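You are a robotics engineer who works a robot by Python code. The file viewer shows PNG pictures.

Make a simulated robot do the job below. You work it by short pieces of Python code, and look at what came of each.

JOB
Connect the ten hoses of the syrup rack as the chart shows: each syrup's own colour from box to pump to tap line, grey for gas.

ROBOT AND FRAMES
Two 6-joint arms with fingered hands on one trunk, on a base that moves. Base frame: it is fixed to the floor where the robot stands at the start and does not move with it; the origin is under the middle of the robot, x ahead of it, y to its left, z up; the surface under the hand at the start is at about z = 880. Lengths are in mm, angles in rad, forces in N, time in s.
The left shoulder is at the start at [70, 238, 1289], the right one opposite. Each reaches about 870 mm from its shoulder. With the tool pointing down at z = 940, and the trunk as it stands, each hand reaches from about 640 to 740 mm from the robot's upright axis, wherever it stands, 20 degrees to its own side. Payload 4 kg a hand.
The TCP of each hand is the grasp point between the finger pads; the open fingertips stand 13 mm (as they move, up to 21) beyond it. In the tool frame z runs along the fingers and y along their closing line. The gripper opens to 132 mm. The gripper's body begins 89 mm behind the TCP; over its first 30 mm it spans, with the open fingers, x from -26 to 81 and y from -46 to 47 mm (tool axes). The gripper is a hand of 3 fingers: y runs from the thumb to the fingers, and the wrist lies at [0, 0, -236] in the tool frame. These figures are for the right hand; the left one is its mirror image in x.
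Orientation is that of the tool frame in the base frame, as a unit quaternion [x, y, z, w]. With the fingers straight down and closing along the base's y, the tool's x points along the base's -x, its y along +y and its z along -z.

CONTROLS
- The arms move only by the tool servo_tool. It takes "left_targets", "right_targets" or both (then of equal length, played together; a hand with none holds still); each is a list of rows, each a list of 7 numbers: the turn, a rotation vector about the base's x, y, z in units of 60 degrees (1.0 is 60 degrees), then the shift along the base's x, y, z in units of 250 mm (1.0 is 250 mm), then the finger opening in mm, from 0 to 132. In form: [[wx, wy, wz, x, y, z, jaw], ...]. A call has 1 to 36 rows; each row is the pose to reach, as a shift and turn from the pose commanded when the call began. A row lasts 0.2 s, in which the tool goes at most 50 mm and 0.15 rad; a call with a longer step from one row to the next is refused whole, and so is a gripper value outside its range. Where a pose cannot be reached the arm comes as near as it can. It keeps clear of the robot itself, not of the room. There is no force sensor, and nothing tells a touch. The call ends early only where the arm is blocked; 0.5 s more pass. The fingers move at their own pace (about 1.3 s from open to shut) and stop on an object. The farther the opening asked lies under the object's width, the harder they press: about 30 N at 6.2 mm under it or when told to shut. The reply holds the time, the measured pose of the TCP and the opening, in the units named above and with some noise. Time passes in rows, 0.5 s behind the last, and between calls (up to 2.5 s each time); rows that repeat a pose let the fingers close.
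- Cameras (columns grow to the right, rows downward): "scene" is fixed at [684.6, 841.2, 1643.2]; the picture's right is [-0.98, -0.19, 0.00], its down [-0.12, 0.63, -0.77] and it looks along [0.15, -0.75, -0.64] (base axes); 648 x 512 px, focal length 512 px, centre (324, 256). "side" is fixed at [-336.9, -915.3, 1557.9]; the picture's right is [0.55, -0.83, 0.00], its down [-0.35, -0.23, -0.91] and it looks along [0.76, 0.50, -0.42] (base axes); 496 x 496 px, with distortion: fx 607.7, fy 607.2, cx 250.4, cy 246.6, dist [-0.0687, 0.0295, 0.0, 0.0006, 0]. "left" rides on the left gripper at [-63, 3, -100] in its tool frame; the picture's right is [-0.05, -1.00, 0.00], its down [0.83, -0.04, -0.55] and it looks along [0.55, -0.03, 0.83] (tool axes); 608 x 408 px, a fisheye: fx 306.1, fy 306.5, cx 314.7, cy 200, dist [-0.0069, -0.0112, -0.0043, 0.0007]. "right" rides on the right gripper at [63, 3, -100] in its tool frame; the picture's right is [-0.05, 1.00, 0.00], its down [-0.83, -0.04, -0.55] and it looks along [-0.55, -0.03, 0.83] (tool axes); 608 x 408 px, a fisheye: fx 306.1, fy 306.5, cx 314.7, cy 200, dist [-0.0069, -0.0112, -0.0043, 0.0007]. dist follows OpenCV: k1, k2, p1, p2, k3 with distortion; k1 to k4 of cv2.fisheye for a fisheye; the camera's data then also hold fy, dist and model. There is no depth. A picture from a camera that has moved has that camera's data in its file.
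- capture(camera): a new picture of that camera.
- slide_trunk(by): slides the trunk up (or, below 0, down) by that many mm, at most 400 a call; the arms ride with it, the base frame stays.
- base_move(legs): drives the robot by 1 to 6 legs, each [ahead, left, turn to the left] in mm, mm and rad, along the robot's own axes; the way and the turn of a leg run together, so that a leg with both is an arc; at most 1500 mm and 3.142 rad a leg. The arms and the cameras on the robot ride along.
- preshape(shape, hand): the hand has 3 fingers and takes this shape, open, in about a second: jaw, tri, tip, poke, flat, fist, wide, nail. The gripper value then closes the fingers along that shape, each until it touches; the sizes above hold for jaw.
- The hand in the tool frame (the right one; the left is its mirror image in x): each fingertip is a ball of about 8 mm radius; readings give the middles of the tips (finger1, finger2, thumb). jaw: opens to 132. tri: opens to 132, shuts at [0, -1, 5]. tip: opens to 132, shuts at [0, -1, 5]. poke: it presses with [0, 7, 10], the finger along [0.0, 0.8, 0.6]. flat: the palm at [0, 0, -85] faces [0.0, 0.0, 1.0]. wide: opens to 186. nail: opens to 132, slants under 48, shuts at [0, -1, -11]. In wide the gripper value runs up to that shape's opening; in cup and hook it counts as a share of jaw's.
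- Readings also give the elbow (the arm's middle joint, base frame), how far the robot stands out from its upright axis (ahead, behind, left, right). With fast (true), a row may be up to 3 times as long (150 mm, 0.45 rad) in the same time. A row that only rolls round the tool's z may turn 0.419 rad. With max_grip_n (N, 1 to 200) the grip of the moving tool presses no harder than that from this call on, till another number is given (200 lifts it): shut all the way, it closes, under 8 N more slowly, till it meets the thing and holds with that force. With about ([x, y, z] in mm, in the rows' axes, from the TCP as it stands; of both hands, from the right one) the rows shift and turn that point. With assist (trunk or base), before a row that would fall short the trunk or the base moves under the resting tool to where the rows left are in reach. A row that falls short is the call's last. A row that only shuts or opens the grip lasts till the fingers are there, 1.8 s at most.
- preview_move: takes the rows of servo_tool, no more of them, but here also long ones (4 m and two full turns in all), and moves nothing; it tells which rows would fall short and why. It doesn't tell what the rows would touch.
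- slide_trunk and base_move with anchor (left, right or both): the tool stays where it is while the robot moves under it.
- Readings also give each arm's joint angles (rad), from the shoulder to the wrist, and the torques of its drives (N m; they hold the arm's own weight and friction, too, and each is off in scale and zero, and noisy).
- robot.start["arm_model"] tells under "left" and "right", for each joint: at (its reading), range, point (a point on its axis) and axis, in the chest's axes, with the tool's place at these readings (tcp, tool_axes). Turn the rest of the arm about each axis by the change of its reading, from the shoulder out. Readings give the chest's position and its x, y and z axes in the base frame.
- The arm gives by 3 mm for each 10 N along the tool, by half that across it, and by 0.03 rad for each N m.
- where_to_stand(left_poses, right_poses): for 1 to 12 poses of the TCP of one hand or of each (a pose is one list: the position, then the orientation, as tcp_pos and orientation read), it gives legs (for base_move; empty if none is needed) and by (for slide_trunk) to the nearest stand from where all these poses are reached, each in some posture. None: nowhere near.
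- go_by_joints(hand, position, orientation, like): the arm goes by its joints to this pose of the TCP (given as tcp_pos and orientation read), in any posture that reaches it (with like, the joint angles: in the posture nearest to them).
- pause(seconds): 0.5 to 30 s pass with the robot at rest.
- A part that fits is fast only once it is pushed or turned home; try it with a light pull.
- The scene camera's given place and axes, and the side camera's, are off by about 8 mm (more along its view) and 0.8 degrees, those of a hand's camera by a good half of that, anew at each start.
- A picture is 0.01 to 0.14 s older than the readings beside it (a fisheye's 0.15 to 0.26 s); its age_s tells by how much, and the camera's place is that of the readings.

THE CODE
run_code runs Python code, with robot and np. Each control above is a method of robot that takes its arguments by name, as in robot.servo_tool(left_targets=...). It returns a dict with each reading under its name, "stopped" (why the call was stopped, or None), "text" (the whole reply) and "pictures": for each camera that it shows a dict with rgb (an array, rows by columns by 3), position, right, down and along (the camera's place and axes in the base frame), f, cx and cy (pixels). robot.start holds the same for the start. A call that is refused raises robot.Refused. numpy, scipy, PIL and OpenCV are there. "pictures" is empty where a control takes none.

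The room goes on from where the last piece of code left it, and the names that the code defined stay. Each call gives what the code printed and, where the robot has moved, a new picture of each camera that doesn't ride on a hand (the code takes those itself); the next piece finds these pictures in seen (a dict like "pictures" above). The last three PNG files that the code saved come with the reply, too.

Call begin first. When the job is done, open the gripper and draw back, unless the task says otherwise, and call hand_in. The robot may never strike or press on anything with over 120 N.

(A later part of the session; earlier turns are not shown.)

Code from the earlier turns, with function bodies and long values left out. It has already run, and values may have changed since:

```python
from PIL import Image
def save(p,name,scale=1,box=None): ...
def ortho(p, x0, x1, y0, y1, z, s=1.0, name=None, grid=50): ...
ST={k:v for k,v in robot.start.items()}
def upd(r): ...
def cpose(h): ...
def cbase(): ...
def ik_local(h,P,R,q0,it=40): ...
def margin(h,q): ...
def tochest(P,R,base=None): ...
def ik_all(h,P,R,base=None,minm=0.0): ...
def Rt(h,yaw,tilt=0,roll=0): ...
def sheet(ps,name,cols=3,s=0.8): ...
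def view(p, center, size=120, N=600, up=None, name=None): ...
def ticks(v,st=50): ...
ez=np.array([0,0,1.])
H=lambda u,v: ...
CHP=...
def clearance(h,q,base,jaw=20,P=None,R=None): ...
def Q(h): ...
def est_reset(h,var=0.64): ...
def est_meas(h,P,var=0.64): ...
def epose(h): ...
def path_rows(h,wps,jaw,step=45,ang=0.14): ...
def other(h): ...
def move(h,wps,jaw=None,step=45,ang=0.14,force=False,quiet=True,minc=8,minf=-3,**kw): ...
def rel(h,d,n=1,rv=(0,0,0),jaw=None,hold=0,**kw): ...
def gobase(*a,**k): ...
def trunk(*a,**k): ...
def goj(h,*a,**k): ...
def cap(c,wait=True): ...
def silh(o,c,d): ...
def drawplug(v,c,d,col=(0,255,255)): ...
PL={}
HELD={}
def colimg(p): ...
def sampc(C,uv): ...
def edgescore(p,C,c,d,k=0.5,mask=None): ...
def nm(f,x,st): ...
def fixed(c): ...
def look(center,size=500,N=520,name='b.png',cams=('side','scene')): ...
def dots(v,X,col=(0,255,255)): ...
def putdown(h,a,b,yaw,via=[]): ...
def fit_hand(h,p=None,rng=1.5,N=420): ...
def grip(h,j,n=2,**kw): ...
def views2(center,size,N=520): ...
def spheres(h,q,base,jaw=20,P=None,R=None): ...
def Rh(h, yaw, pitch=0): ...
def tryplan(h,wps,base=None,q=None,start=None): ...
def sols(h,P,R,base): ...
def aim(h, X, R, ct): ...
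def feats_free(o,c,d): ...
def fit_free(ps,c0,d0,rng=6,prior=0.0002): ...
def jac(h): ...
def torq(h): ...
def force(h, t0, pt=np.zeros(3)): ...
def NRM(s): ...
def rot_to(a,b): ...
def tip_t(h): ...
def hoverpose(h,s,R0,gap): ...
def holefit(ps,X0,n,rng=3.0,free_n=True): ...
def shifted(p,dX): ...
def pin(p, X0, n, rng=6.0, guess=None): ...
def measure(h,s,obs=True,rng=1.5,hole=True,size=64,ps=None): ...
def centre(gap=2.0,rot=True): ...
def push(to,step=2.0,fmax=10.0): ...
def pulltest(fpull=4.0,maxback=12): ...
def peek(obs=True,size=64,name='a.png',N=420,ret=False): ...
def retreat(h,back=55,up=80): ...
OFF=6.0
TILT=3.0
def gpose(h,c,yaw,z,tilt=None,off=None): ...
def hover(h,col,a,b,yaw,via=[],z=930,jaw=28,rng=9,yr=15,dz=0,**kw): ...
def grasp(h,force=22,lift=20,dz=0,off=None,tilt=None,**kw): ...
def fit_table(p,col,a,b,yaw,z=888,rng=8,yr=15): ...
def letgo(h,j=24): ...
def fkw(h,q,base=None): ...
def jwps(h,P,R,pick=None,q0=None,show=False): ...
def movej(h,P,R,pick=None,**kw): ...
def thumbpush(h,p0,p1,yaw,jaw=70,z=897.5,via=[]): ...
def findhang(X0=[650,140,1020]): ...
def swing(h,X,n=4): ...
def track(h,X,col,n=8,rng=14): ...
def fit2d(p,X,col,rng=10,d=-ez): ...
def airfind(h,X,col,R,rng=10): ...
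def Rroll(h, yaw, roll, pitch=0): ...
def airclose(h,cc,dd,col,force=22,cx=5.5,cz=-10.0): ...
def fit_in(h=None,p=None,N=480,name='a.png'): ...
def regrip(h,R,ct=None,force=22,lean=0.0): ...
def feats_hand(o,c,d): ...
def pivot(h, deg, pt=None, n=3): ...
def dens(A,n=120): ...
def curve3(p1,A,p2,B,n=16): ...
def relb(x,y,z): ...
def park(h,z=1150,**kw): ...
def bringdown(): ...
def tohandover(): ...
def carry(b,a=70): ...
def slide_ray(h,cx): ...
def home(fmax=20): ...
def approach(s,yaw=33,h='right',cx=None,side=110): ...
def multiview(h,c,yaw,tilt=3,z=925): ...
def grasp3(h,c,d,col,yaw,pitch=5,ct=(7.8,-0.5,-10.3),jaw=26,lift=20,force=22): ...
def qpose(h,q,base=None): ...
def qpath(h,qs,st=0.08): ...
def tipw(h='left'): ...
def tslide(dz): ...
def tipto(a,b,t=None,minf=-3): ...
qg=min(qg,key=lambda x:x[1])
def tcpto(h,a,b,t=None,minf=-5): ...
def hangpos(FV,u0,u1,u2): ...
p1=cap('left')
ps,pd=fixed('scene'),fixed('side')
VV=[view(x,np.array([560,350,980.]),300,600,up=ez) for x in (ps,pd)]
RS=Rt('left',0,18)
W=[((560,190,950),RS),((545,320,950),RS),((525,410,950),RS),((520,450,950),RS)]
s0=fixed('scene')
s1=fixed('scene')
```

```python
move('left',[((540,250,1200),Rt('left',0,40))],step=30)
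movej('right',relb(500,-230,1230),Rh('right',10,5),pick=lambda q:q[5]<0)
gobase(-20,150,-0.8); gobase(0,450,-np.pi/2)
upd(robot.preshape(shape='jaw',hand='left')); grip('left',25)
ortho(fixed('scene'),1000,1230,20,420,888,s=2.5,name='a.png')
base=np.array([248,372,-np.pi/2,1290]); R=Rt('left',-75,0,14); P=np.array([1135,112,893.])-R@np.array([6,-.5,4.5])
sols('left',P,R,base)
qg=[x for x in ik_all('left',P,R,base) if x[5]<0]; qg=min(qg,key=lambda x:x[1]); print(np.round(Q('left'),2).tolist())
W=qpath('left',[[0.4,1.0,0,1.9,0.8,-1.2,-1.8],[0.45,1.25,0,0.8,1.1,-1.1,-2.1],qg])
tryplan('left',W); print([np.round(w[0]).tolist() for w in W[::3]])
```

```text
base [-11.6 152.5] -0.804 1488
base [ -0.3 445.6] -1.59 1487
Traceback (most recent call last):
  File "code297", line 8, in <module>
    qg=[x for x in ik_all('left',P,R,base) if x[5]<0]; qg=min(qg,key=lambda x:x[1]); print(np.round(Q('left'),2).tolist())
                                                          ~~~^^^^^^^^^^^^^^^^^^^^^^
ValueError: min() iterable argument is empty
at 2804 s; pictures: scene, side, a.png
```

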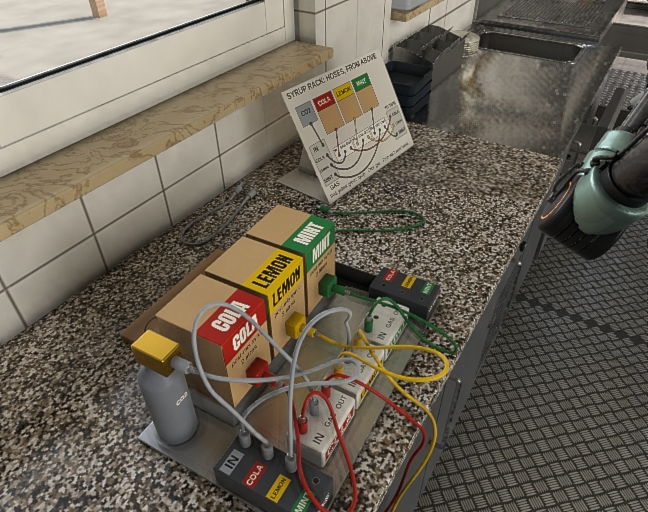

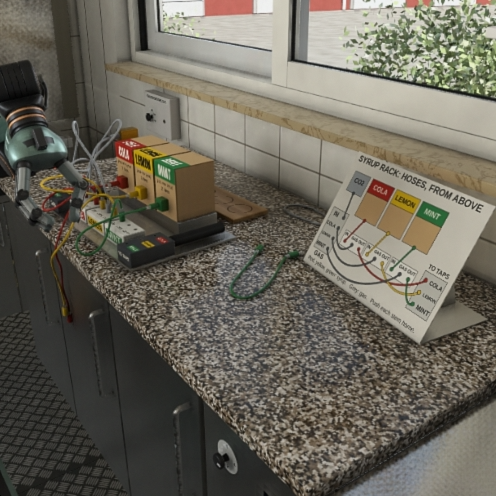

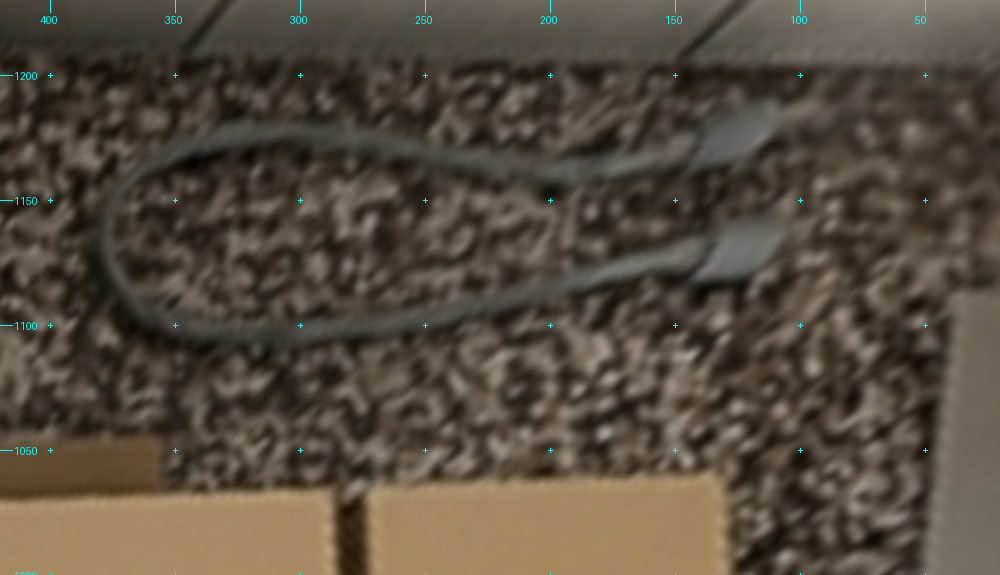

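```python
res=[]
for bb in (320,345,370):
  for tz in (1250,1270,1290):
    for roll in (14,16):
        base=np.array([249,bb,-np.pi/2,tz]); R=Rt('left',-78,0,roll); P=np.array([1135,112,893.])-R@np.array([6,-.5,4.5])
        for qq in ik_all('left',P,R,base):
            if qq[5]<0:
                c=clearance('left',qq,base,30,P,R)[0]; res.append((c[0],round(float(margin('left',qq)),2),bb,tz,roll,c[1],c[2],np.round(qq,2).tolist()))
res.sort(reverse=True)
for r in res: print(r)
print(CHP.min(0),CHP.max(0),CHP[np.argmax(CHP[:,1]+CHP[:,2])])
```

```text
(-0.2, 0.61, 320, 1270, 14, 'chart', 'fore', [-0.49, 1.47, 0.0, 0.64, 1.73, -1.04, -2.3])
(-0.2, 0.57, 345, 1250, 14, 'chart', 'fore', [-0.15, 1.41, 0.0, 0.61, 1.41, -1.19, -2.28])
(-0.2, 0.51, 345, 1270, 14, 'chart', 'fore', [0.01, 1.33, 0.0, 0.54, 1.25, -1.2, -2.32])
(-0.3, 0.53, 320, 1290, 14, 'chart', 'fore', [-0.19, 1.35, 0.0, 0.56, 1.43, -1.11, -2.33])
(-0.3, 0.45, 370, 1250, 14, 'chart', 'fore', [0.29, 1.28, 0.0, 0.48, 1.0, -1.29, -2.35])
(-0.3, 0.4, 345, 1290, 14, 'chart', 'fore', [0.18, 1.26, 0.0, 0.44, 1.09, -1.19, -2.39])
(-2.6, 0.62, 320, 1290, 16, 'chart', 'fore', [-0.41, 1.41, 0.0, 0.66, 1.58, -1.02, -2.25])
(-2.6, 0.6, 345, 1270, 16, 'chart', 'fore', [-0.18, 1.38, 0.0, 0.64, 1.38, -1.13, -2.24])
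(-2.6, 0.56, 370, 1250, 16, 'chart', 'fore', [0.1, 1.33, 0.0, 0.6, 1.13, -1.24, -2.26])
(-2.6, 0.53, 345, 1290, 16, 'chart', 'fore', [-0.02, 1.3, 0.0, 0.56, 1.22, -1.14, -2.28])
(-2.6, 0.49, 370, 1270, 16, 'chart', 'fore', [0.2, 1.27, 0.0, 0.52, 1.03, -1.23, -2.3])
(-2.8, 0.66, 345, 1250, 16, 'chart', 'fore', [-0.43, 1.5, 0.0, 0.69, 1.63, -1.07, -2.21])
[ 866. -382.  880.] [1076.   50. 1145.] [1076.   39. 1145.]
at 2804 s; pictures: none, as the robot has not moved
```

```python
upd(robot.preshape(shape='tip',hand='left')); grip('left',0)
RK=Rt('left',-15,33); res=[]
for bb in (380,400,420,440):
  for tz in (1290,1310,1330):
        base=np.array([240,bb,-np.pi/2,tz]); P=np.array([1156,158,900.])
        for qq in ik_all('left',P,RK,base):
            if qq[5]<0:
                c=clearance('left',qq,base,0,P,RK)[0]; res.append((c[0],round(float(margin('left',qq)),2),bb,tz,c[1],c[2],np.round(qq,2).tolist()))
res.sort(reverse=True)
for r in res: print(r)
```

```text
(47.9, 0.72, 420, 1310, 'counter', 'cam', [-0.38, 1.32, 0.0, 0.76, 1.31, -0.64, -0.9])
(47.9, 0.69, 400, 1330, 'counter', 'cam', [-0.4, 1.29, 0.0, 0.73, 1.34, -0.59, -0.94])
(47.9, 0.63, 420, 1330, 'counter', 'cam', [-0.21, 1.23, 0.0, 0.67, 1.19, -0.66, -0.98])
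(47.9, 0.54, 380, 1330, 'counter', 'cam', [-0.61, 1.35, 0.0, 0.78, 1.51, -0.5, -0.92])
(47.9, 0.51, 420, 1290, 'counter', 'cam', [-0.65, 1.47, 0.0, 0.83, 1.54, -0.56, -0.84])
(47.9, 0.51, 400, 1310, 'counter', 'cam', [-0.64, 1.41, 0.0, 0.81, 1.53, -0.52, -0.87])
(47.9, 0.03, 420, 1290, 'counter', 'cam', [-1.12, 1.68, 0.0, 0.83, 2.13, -0.35, -0.96])
(44.7, 0.56, 440, 1330, 'boxes', 'fore', [-0.01, 1.18, 0.0, 0.59, 1.05, -0.72, -1.03])
(40.7, 0.73, 440, 1290, 'boxes', 'fore', [-0.31, 1.34, 0.0, 0.77, 1.26, -0.71, -0.88])
(39.8, 0.66, 440, 1310, 'boxes', 'fore', [-0.15, 1.25, 0.0, 0.69, 1.14, -0.72, -0.95])
at 2810 s; pictures: scene, side
```

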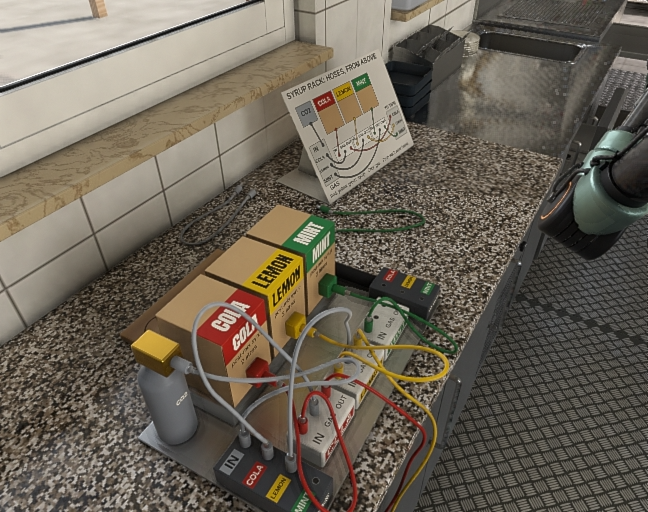

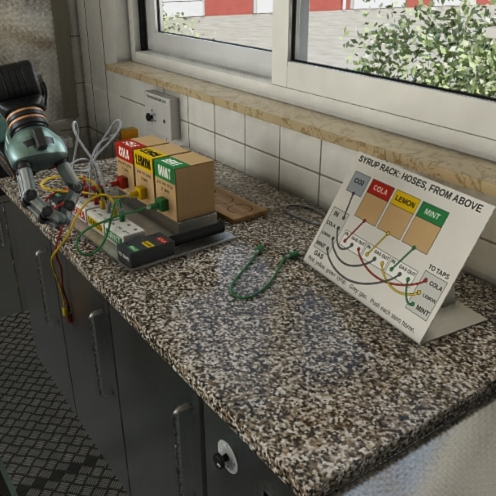

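```python
qk=[x for x in ik_all('left',np.array([1156,158,900.]),RK,np.array([240,420,-np.pi/2,1322])) if x[5]<0][0]; print(np.round(Q('left'),2).tolist(),np.round(qk,2).tolist())
W=qpath('left',[[0.4,1.0,0,1.9,0.8,-1.1,-1.4],[0.4,1.22,0,0.9,1.1,-0.8,-1.1],qk])
tryplan('left',W); print([np.round(w[0]).tolist() for w in W[::3]])
move('left',W,minc=25,minf=25)
trunk(1400); gobase(130,435,-np.pi/2); trunk(1350)
tipto(1140,165,-np.pi/2,minf=10)
p1=cap('left'); print(tipw(),cbase(),clearance('left',Q('left'),cbase(),0))
ortho(p1,1060,1230,60,300,886,s=4,name='a.png')
```

```text
[0.14, 0.39, 0.0, 2.2, 0.33, -1.61, -1.35] [-0.27, 1.27, 0.0, 0.71, 1.23, -0.66, -0.95]
left margin 0.35 jump 0.08 [-0.27, 1.27, 0.0, 0.71, 1.23, -0.66, -0.95] [(135.4, 'boxes', 'cam'), (119.3, 'chart', 'finger')]
[[304.0, -121.0, 1220.0], [357.0, -167.0, 1276.0], [418.0, -199.0, 1356.0], [498.0, -214.0, 1364.0], [591.0, -210.0, 1332.0], [685.0, -187.0, 1303.0], [777.0, -143.0, 1281.0], [844.0, -81.0, 1236.0], [869.0, -0.0, 1151.0], [894.0, 96.0, 1091.0]]
trunk 1400
base [126.8 434. ] -1.566 1401
trunk 1351
base [235.2 433.2] -1.569 1350
[[1138.6  164.2  916.5]
 [1149.5  170.8  924.3]
 [1158.6  159.2  929.3]] [ 235.   433.1   -1.6 1349.5] [(47.5, 'sill', 'hand'), (29.3, 'counter', 'finger')]
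at 2826 s; pictures: scene, side, a.png
```

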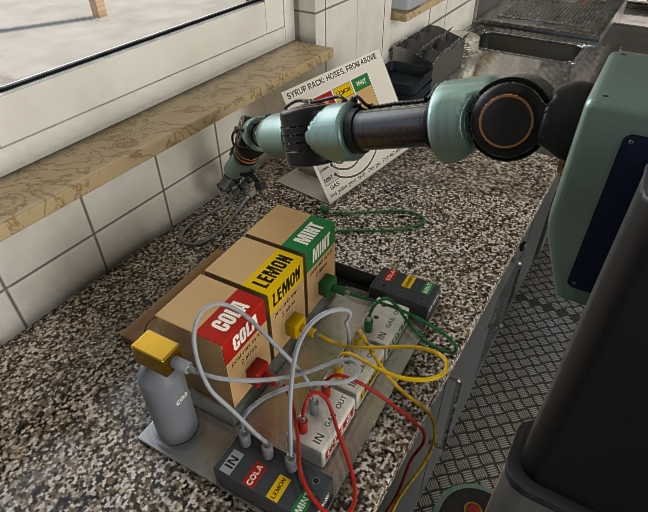

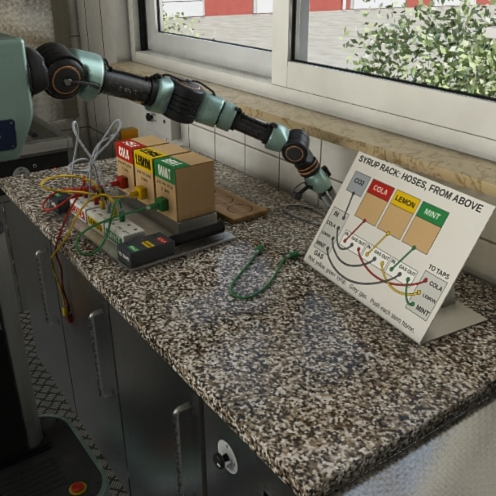

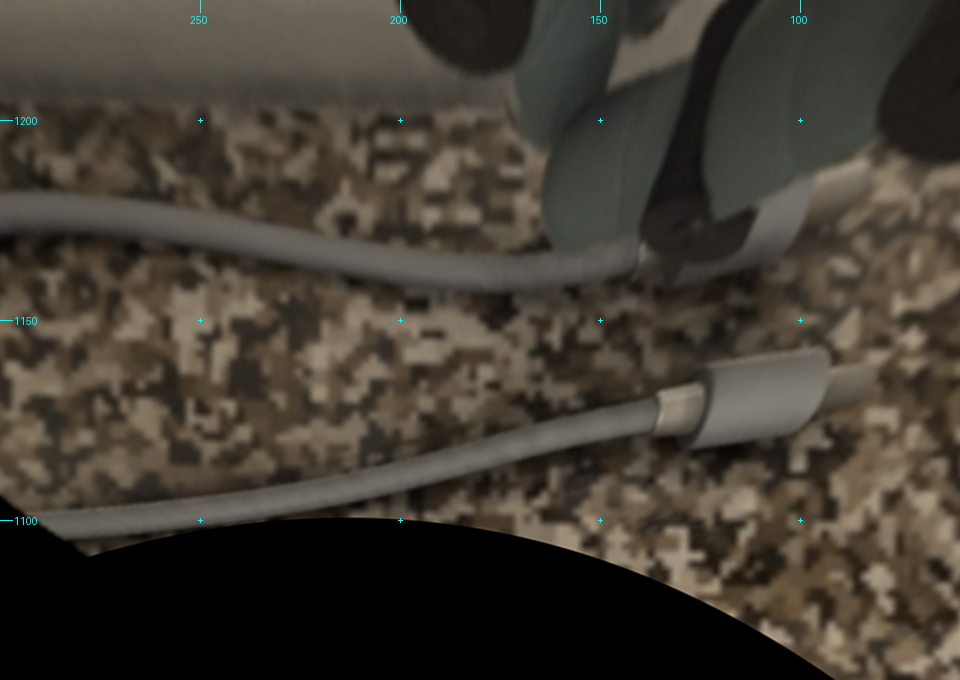

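```python
gobase(170,400,-np.pi/2); tslide(25)
upd(robot.preshape(shape='jaw',hand='left')); grip('left',70)
RK=Rt('left',4,23); P=np.array([1142,152,889.])-RK@np.array([-12,43,4.5]); res=[]
for bb in (390,410,430):
  for tz in (1270,1290,1310):
        base=np.array([245,bb,-np.pi/2,tz])
        for qq in ik_all('left',P,RK,base):
            if qq[5]<0:
                c=clearance('left',qq,base,70,P,RK)[0]; res.append((c[0],round(float(margin('left',qq)),2),bb,tz,c[1],c[2],np.round(qq,2).tolist()))
res.sort(reverse=True)
for r in res: print(r)
print(ST['left_fingertips'])
```

```text
base [167.2 399.8] -1.575 1351
(30.1, 0.67, 410, 1290, 'sill', 'fore', [-0.46, 1.42, 0.0, 0.71, 1.51, -0.87, -0.71])
(30.1, 0.6, 410, 1310, 'sill', 'fore', [-0.24, 1.31, 0.0, 0.63, 1.31, -0.92, -0.76])
(30.1, 0.52, 430, 1310, 'sill', 'fore', [0.0, 1.24, 0.0, 0.55, 1.1, -0.99, -0.8])
(30.1, 0.02, 430, 1270, 'sill', 'fore', [-1.13, 1.72, 0.0, 0.71, 2.28, -0.68, -0.8])
(30.0, 0.68, 430, 1270, 'sill', 'fore', [-0.35, 1.42, 0.0, 0.71, 1.42, -0.95, -0.7])
(30.0, 0.65, 390, 1310, 'sill', 'fore', [-0.5, 1.38, 0.0, 0.69, 1.54, -0.83, -0.74])
(30.0, 0.61, 430, 1290, 'sill', 'fore', [-0.15, 1.32, 0.0, 0.64, 1.23, -0.99, -0.74])
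[[-12.2, 43.6, 5.3], [12.0, 42.5, 4.4], [-0.1, -44.1, 4.2]]
at 2833 s; pictures: scene, side
```

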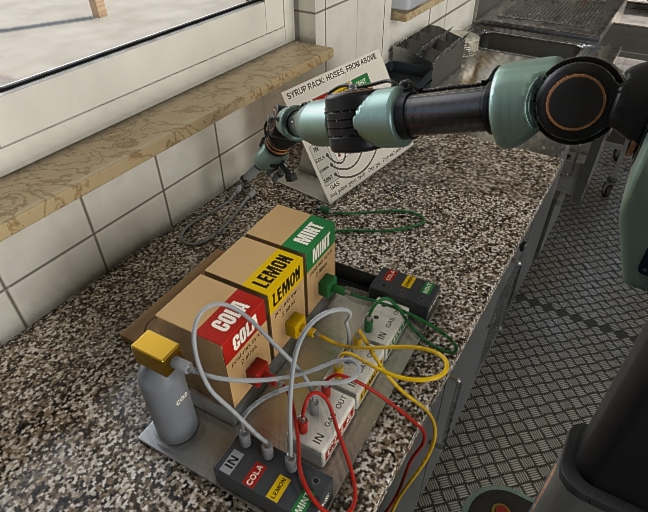

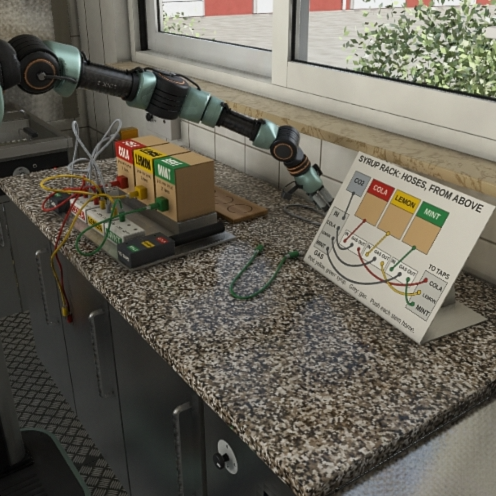

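```python
qk=[x for x in ik_all('left',P,RK,np.array([245,418,-np.pi/2,1300])) if x[5]<0]; qk=min(qk,key=lambda x:x[1])
move('left',qpath('left',[qk]),minc=15,minf=15); cap('left')
tslide(-(tipw()[0][2]-915))
tipto(1140,152,-np.pi/2,minf=5); cap('left'); t=tipw(); print(t)
d=np.array([1142,152])-t[0][:2]; rel('left',[d[0],d[1],0]); cap('left')
tslide(-(tipw()[0][2]-897)); p1=cap('left'); print(tipw(),cbase(),clearance('left',Q('left'),cbase(),70))
ortho(p1,1060,1230,60,300,886,s=4,name='a.png'); save(p1,'b.png',scale=1.5)
```

```text
base [239.8 424.2] -1.578 1330
[[1138.3  152.9  915.1]
 [1142.9  241.1  920.8]
 [1160.7  155.   925.3]]
[[1143.6  152.6  896.7]
 [1148.2  240.9  902.4]
 [1166.   154.8  906.9]] [ 239.5  424.2   -1.6 1312. ] [(33.2, 'sill', 'fore'), (11.0, 'counter', 'finger')]
at 2843 s; pictures: scene, side, a.png, b.png
```

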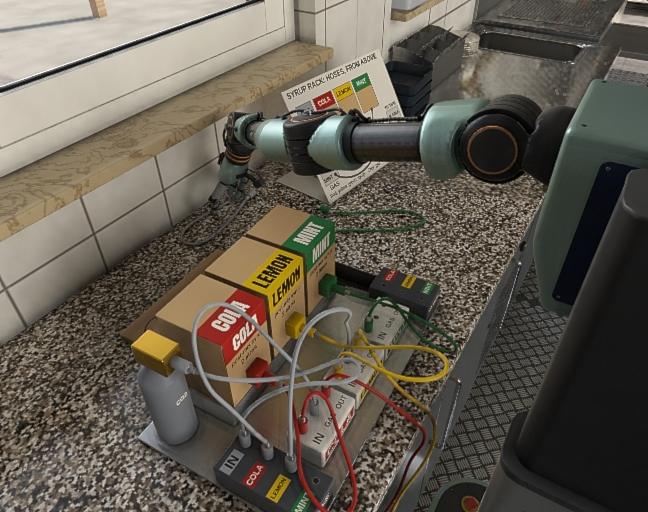

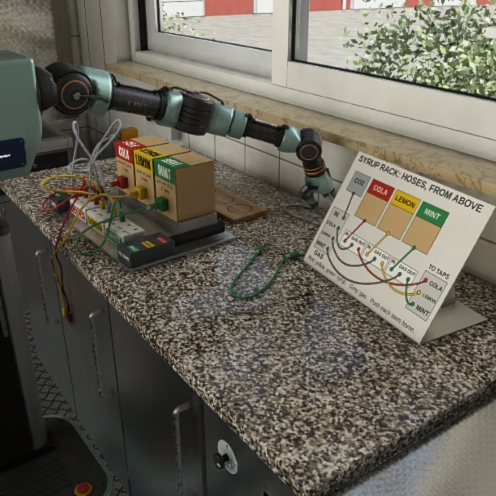

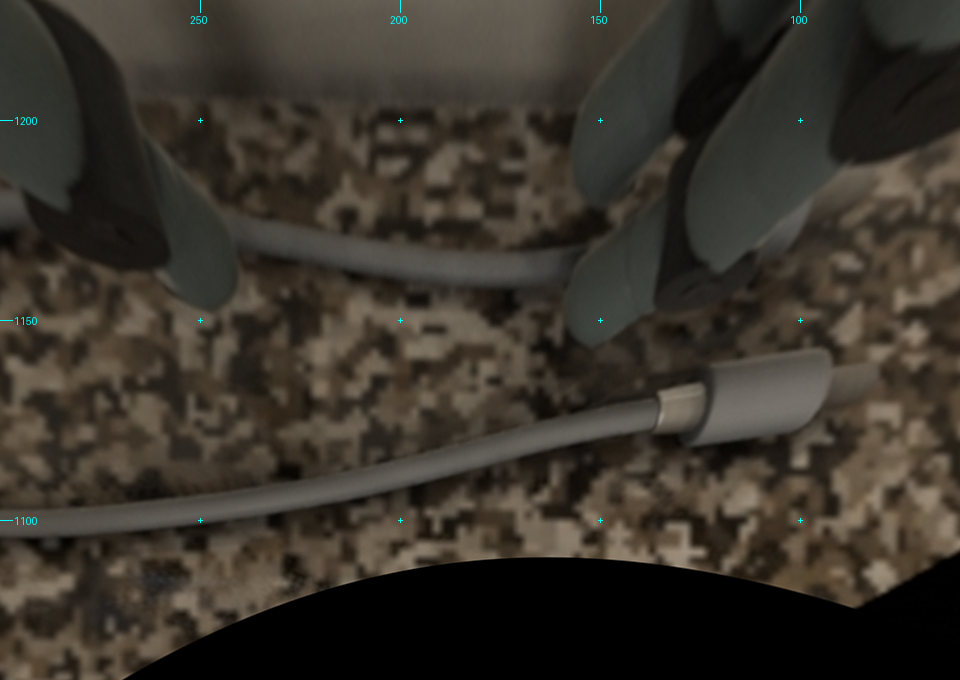

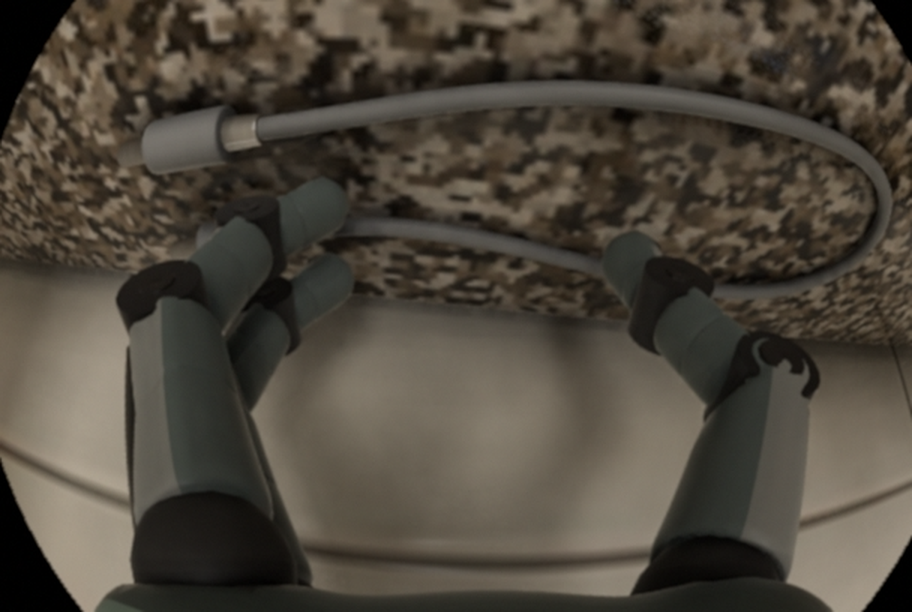

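```python
t0=torq('left'); tslide(-5.5)
for i in range(5):
    cap('left'); F=force('left',t0); print(round(tipw()[0][2],1),F)
    if F[2]<-1.5 or tipw()[0][2]<888.6: break
    tslide(-1)
ims=[]
for a,b in ((1095,146),(1045,152)):
    tipto(a,b); p1=cap('left'); print(tipw()[0],force('left',t0)); ims.append(p1)
sheet(ims,'b.png',2,1.1); ortho(p1,970,1230,40,400,886,s=2.5,name='a.png')
```

```text
892.2 [-0.  -0.1  0. ]
891.1 [-0.4 -0.   0.5]
890.4 [ 0.2 -0.1 -0.4]
889.2 [ 0.1  0.2 -2.7]
base [192.8 410.6] -1.571 1305
[1094.3  144.8  889.6] [ 0.2  0.2 -0.2]
base [144.2 420. ] -1.57 1304
[1044.8  152.5  891.7] [-0.1  0.1 -1.6]
at 2856 s; pictures: scene, side, b.png, a.png
```

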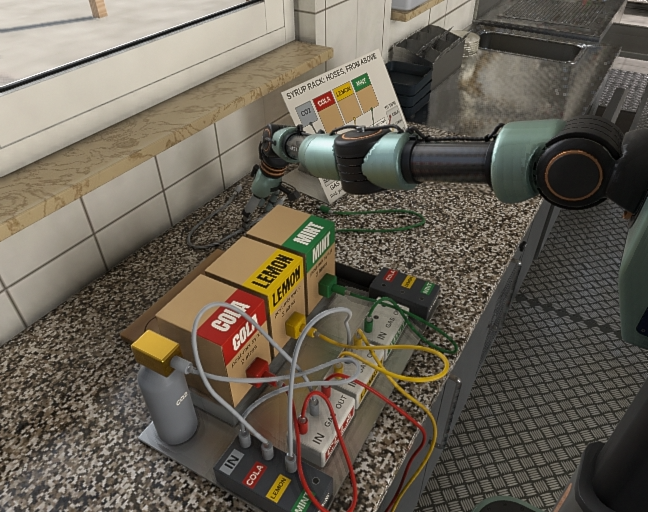

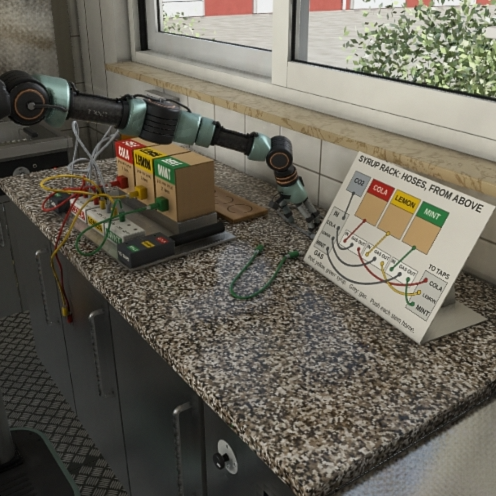

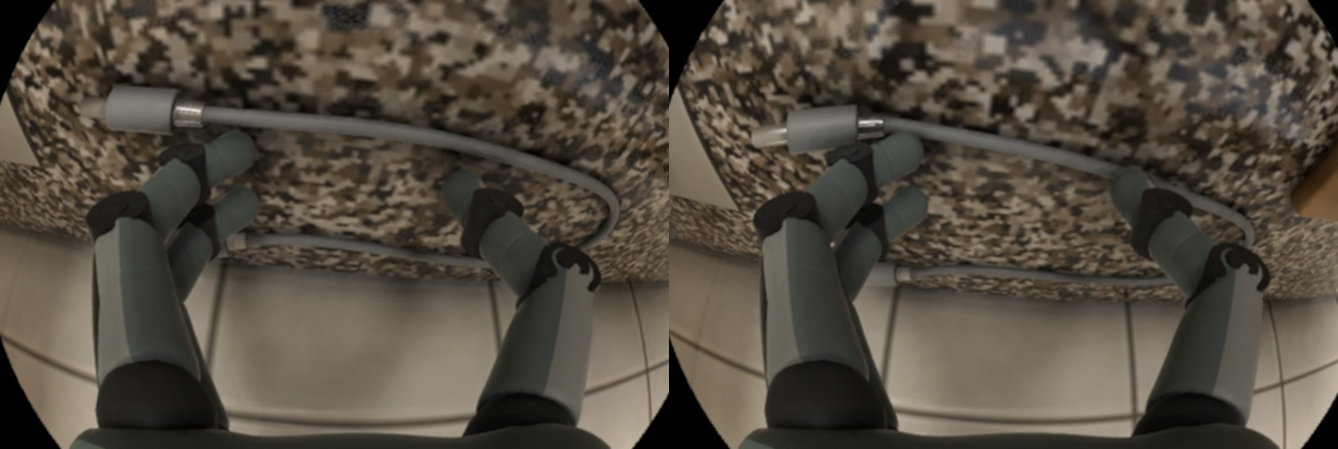

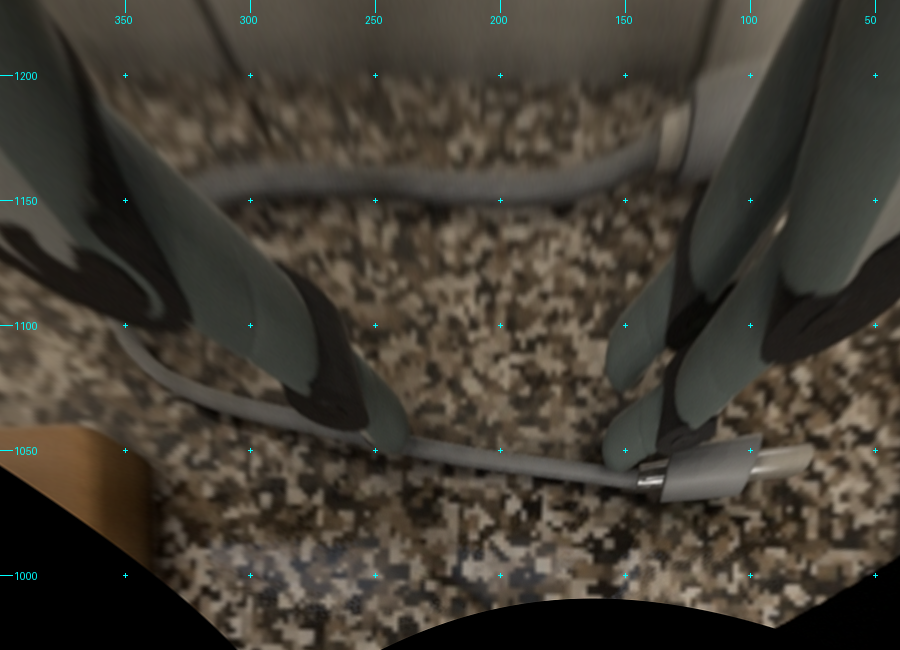

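```python
rel('left',[5,0,3]); tslide(80)
upd(robot.preshape(shape='nail',hand='left')); grip('left',26)
print(TILT,OFF)
res=[]
for bb in (370,390,410,430):
  for tz in (1290,1310,1330):
    base=np.array([240,bb,-np.pi/2,tz]); out=[]
    for z in (877,905):
        G,R=gpose('left',np.array([1042,117,888.]),-80,z); s=[x for x in ik_all('left',G,R,base) if x[5]<0]
        if s:
            qq=min(s,key=lambda x:x[1]); out.append((np.round(qq,2).tolist(),clearance('left',qq,base,26,G,R)[0]))
    if len(out)==2: print(bb,tz,out)
```

```text
3.0 6.0
370 1310 [([-0.3, 1.32, 0.0, 0.72, 1.68, -1.16, -2.31], (29.0, 'chart', 'fore')), ([-0.77, 1.56, 0.0, 0.8, 2.2, -1.0, -2.35], (32.5, 'chart', 'fore'))]
370 1330 [([-0.13, 1.24, 0.0, 0.63, 1.52, -1.19, -2.36], (29.0, 'chart', 'fore')), ([-0.37, 1.37, 0.0, 0.75, 1.76, -1.13, -2.3], (32.8, 'chart', 'fore'))]
390 1290 [([-0.2, 1.33, 0.0, 0.72, 1.6, -1.22, -2.28], (29.0, 'chart', 'fore')), ([-0.57, 1.53, 0.0, 0.8, 2.0, -1.1, -2.28], (32.7, 'chart', 'fore'))]
390 1310 [([-0.06, 1.25, 0.0, 0.65, 1.46, -1.24, -2.32], (29.0, 'chart', 'fore')), ([-0.27, 1.37, 0.0, 0.75, 1.67, -1.2, -2.27], (32.9, 'chart', 'fore'))]
390 1330 [([0.07, 1.18, 0.0, 0.55, 1.33, -1.24, -2.38], (29.0, 'chart', 'fore')), ([-0.11, 1.28, 0.0, 0.68, 1.51, -1.24, -2.3], (32.8, 'chart', 'fore'))]
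410 1310 [([0.16, 1.18, 0.0, 0.55, 1.26, -1.3, -2.35], (29.0, 'chart', 'fore')), ([0.01, 1.27, 0.0, 0.67, 1.41, -1.31, -2.28], (32.8, 'chart', 'fore'))]
410 1330 [([0.31, 1.12, 0.0, 0.41, 1.13, -1.28, -2.43], (29.0, 'chart', 'fore')), ([0.12, 1.21, 0.0, 0.59, 1.3, -1.3, -2.33], (32.9, 'chart', 'fore'))]
430 1290 [([0.29, 1.17, 0.0, 0.53, 1.15, -1.36, -2.34], (28.9, 'chart', 'fore')), ([0.17, 1.25, 0.0, 0.65, 1.28, -1.38, -2.27], (32.9, 'chart', 'fore'))]
at 2862 s; pictures: scene, side
```

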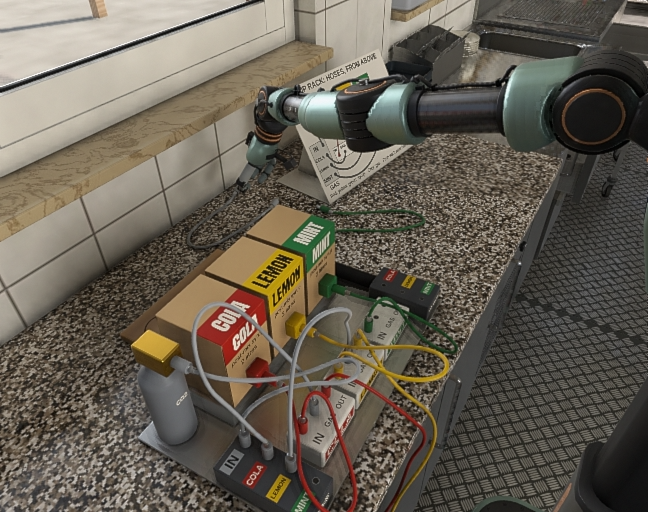

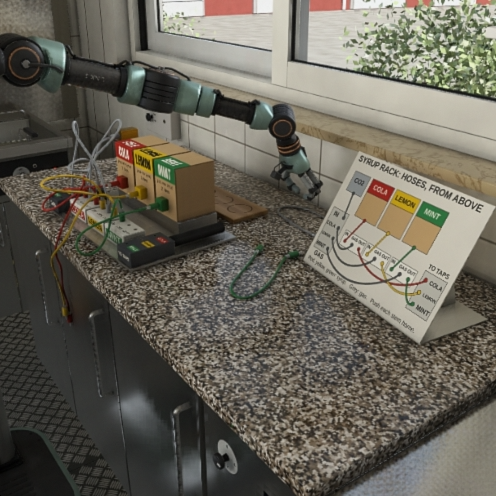

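```python
G,R=gpose('left',np.array([1042,117,888.]),-80,915)
qk=min([x for x in ik_all('left',G,R,np.array([240,392,-np.pi/2,1315])) if x[5]<0],key=lambda x:x[1]); print(np.round(qk,2).tolist())
move('left',qpath('left',[qk]),minc=20,minf=15); print(cpose('left')[0])
gobase(240,392,-np.pi/2); trunk(1318)
p1=cap('left'); print(cpose('left')[0],clearance('left',Q('left'),cbase(),26))
c,yaw,v=fit_table(p1,'e',1042,117,-80,z=888,rng=9,yr=15); PL['left']=(c,yaw,'e'); save(v,'a.png'); save(p1,'b.png',scale=1.5)
```

```text
[-0.28, 1.38, 0.0, 0.76, 1.69, -1.2, -2.26]
[946.1 151.2 982.5]
base [241.6 391. ] -1.572 1383
trunk 1318
[1041.7  121.4  918.6] [(35.7, 'chart', 'fore'), (32.3, 'chart', 'finger')]
plug [1050.   119.6  888. ] yaw -77.7 score 0.34
at 2871 s; pictures: scene, side, a.png, b.png
```

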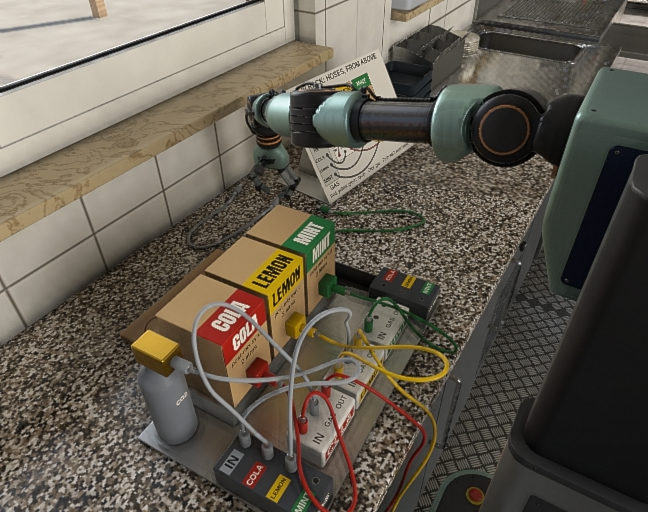

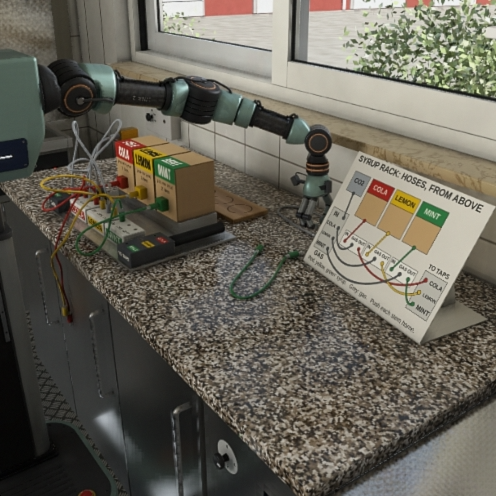

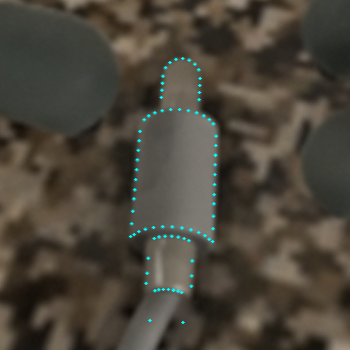

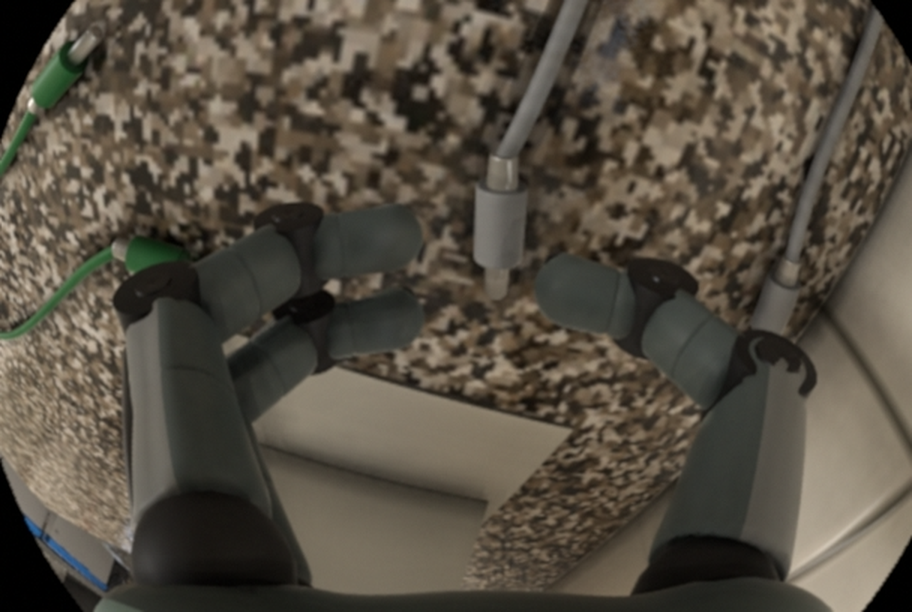

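```python
im=grasp('left',dz=-1.5,off=7.5,minf=-8); Image.fromarray(im).save('a.png'); print(ST['left_finger_gap'],HELD)
```

```text
plug [1050.3  119.7  888. ] yaw -77.7 score 0.34
plug [1049.2  119.6  888. ] yaw -78.1 score 0.36
corr [-1.1 -0.1  0. ] c_t [ 7.7  0.1 -9.3]
left held c [ 8.  -1.7 -9.2] yaw -3.1 pitch 3.9 shift [ 0.3  1.3  3.7 -0.6] score 0.31 y [9.8, 12.0, -14.0]
7.8 {'left': (array([ 8. , -1.7, -9.2]), array([ 1. , -0.1,  0.1]), 'e')}
at 2878 s; pictures: scene, side, a.png
```

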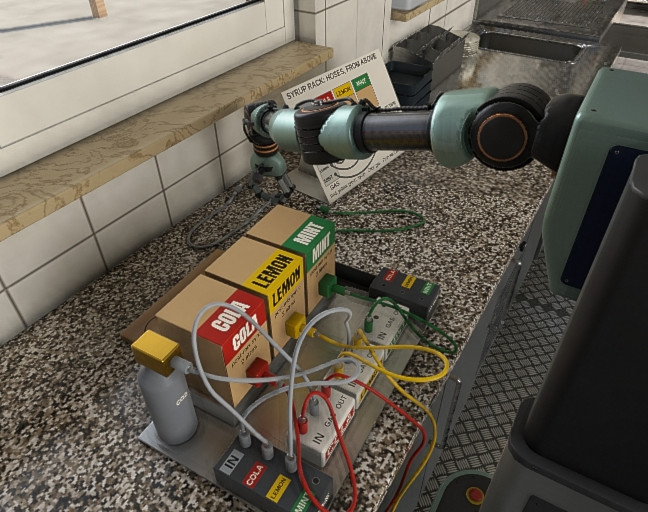

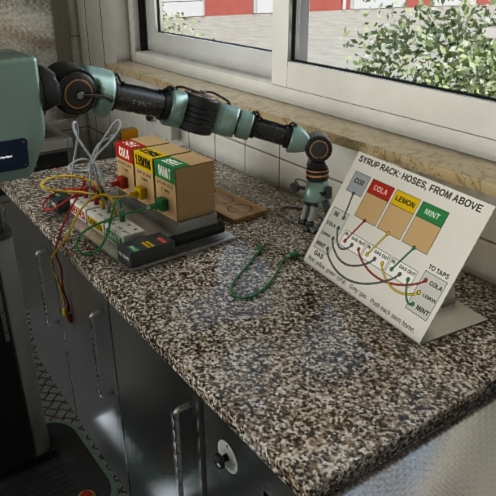

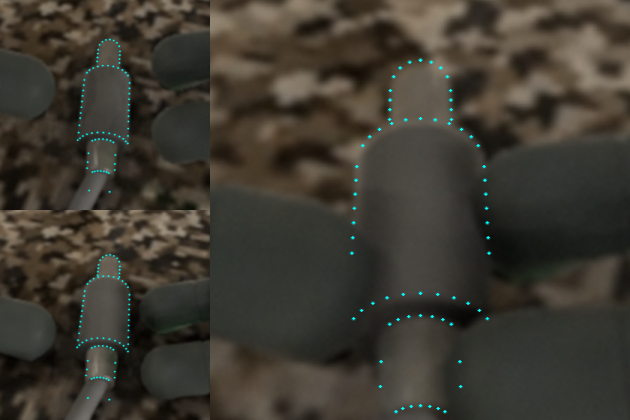

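```python
c=cbase(); gobase(c[0]-25,c[1]+35,-np.pi/2,minf=3); trunk(1491); gobase(75,450,-np.pi/2); print(ST['left_finger_gap'],cpose('left')[0],np.round(Q('left'),2).tolist())
def anchplan(h,bases,P=None,R=None,q=None,b0=None):
    if P is None: P,R=epose(h)
    q=Q(h) if q is None else q; b0=cbase() if b0 is None else np.array(b0,float); mm=9
    for b1 in bases:
        b1=np.r_[b1,b0[3]][:4]
        for s in np.linspace(0,1,12)[1:]:
            bb=b0+(b1-b0)*s; q,ok=ik_local(h,*tochest(P,R,bb),q)
            if not ok: print('fail at',bb); return None
            mm=min(mm,margin(h,q))
        print(b1,round(mm,2),np.round(q,2).tolist(),clearance(h,q,b1,10,P,R)); b0=b1
    return q
anchplan('left',[(75,330,-1.2),(110,200,-0.8),(150,100,-0.5)])
sheet(views2((1000,200,1000),500,520),'a.png',2,1)
```

```text
base [211.  425.9] -1.574 1319
trunk 1488
base [ 77.7 448.8] -1.571 1488
7.8 [ 888.1  189.7 1069.6] [-0.11, 1.3, 0.0, 0.65, 1.53, -1.24, -2.29]
[  75.   330.    -1.2 1488.5] 0.53 [0.43, 0.99, 0.0, 0.79, 0.91, -1.48, -2.35] [(102.7, 'boxes', 'cam'), (137.1, 'boxes', 'finger')]
[ 110.   200.    -0.8 1488.5] 0.37 [0.64, 0.64, 0.0, 0.93, 0.55, -1.63, -2.49] [(102.7, 'boxes', 'cam'), (137.1, 'boxes', 'finger')]
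[ 150.   100.    -0.5 1488.5] 0.32 [0.73, 0.4, 0.0, 0.95, 0.35, -1.69, -2.64] [(102.7, 'boxes', 'cam'), (137.1, 'boxes', 'finger')]
at 2886 s; pictures: scene, side, a.png
```

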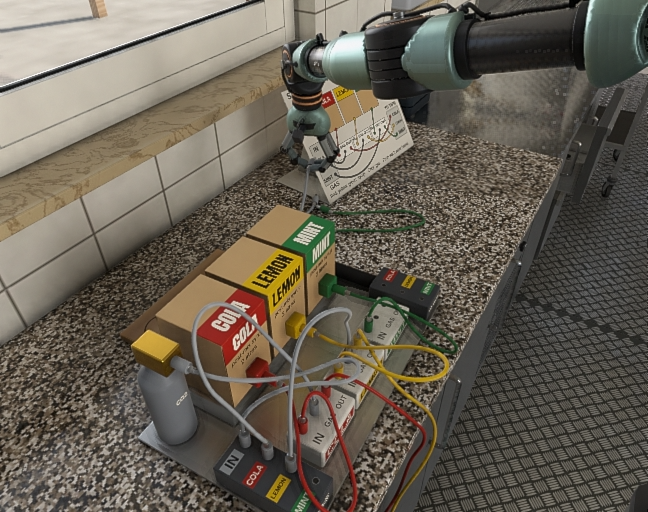

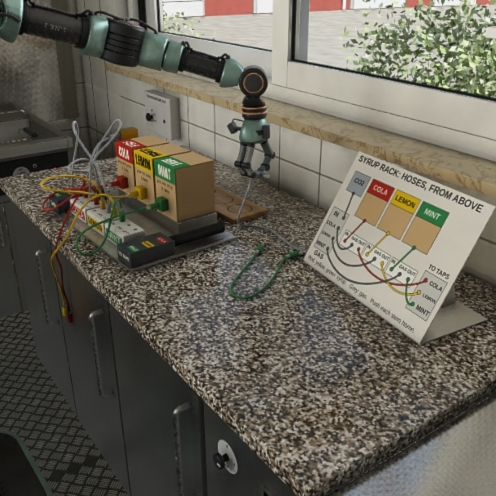

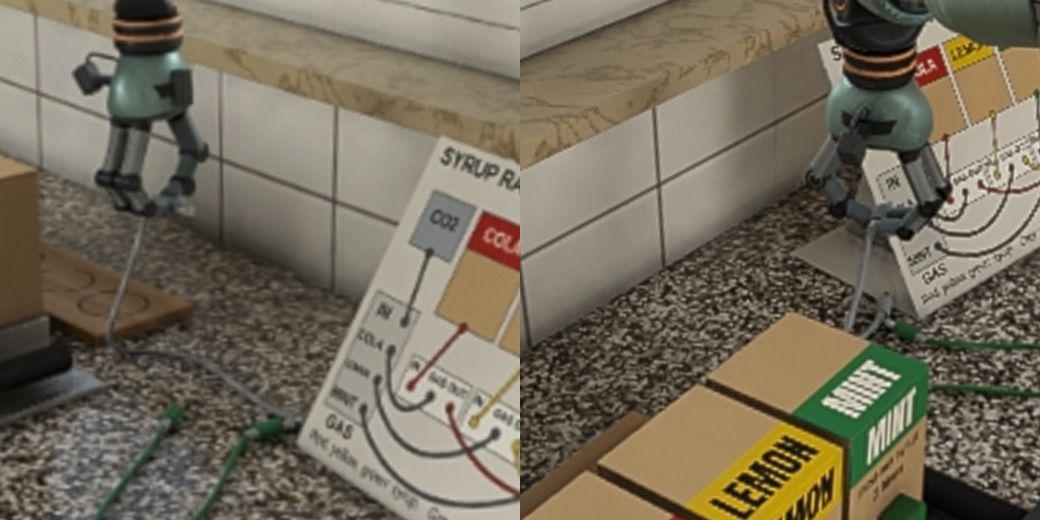

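```python
gobase(75,330,-1.2,anchor='left'); gobase(110,200,-0.8,anchor='left'); print(ST['left_finger_gap'],cpose('left')[0],np.round(Q('left'),2).tolist())
LW=[((875,190,1160),Rt('left',-55,30)),((860,185,1260),Rt('left',-45,60)),((840,180,1380),Rt('left',-45,85)),((800,170,1500),Rt('left',-50,92))]
tryplan('left',LW)
move('left',LW[:2],step=18,ang=0.1); s0=fixed('side')
move('left',LW[2:],step=18,ang=0.1); s1=fixed('side'); print(ST['left_finger_gap'])
sheet([s0,s1],'a.png',2,1.2)
```

```text
base [ 77.5 331.2] -1.195 1490
base [107.8 201.6] -0.792 1489
7.4 [ 891.4  197.9 1069.9] [0.65, 0.65, 0.0, 0.92, 0.56, -1.64, -2.48]
left margin -9 jump 6 [-0.16, 1.38, 0.0, 1.67, 1.37, -0.78, -1.6] [(73.0, 'loops', 'upper'), (132.6, 'boxes', 'finger')]
Traceback (most recent call last):
  File "code308", line 4, in <module>
    move('left',LW[:2],step=18,ang=0.1); s0=fixed('side')
    ~~~~^^^^^^^^^^^^^^^^^^^^^^^^^^^^^^^
  File "code28", line 24, in move
    if mm<0.0: raise Exception(f'path out of reach: margin {mm} at {j}/{len(ps)} q {np.round(q,2).tolist()}')
               ^^^^^^^^^^^^^^^^^^^^^^^^^^^^^^^^^^^^^^^^^^^^^^^^^^^^^^^^^^^^^^^^^^^^^^^^^^^^^^^^^^^^^^^^^^^^^^
Exception: path out of reach: margin -9 at 7/12 q [-0.05, 1.26, 0.0, 1.63, 1.3, -0.93, -1.67]
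at 2895 s; pictures: scene, side
```

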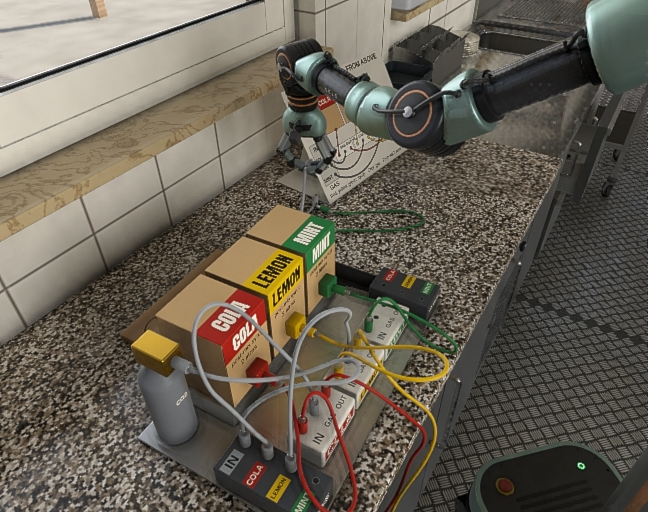

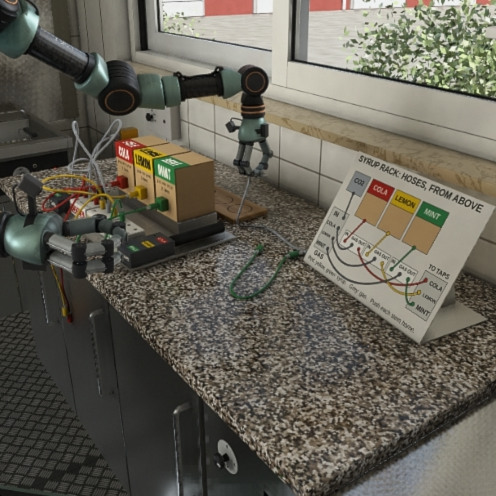

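```python
move('left',[((880,195,1110),Rt('left',-55,15))],step=18,ang=0.1)
anchplan('left',[(150,100,-0.45),(190,40,-0.1)])
gobase(150,100,-0.45,anchor='left'); gobase(190,40,-0.1,anchor='left')
LW=[((875,190,1170),Rt('left',-45,35)),((860,185,1260),Rt('left',-38,62)),((830,175,1380),Rt('left',-40,85)),((780,150,1500),Rt('left',-48,92))]
tryplan('left',LW)
move('left',LW[:2],step=18,ang=0.1); s0=fixed('side')
move('left',LW[2:],step=18,ang=0.1); s1=fixed('side'); print(ST['left_finger_gap'])
sheet([s0,s1],'a.png',2,1.2)
```

```text
[ 150.   100.    -0.5 1489.1] 0.33 [0.59, 0.45, 0.0, 1.26, 0.55, -1.67, -2.19] [(115.6, 'boxes', 'cam'), (127.9, 'boxes', 'finger')]
[ 190.    40.    -0.1 1489.1] 0.32 [0.78, 0.06, 0.0, 1.05, 0.25, -1.67, -2.43] [(115.6, 'boxes', 'cam'), (127.9, 'boxes', 'finger')]
base [152.7  99. ] -0.447 1491
base [192.4  40.3] -0.097 1490
left margin 0.31 jump 0.16 [0.41, 0.58, 0.0, 2.2, 1.18, -0.87, -1.73] [(101.2, 'loops', 'upper'), (130.5, 'boxes', 'finger')]
6.9
at 2912 s; pictures: scene, side, a.png
```

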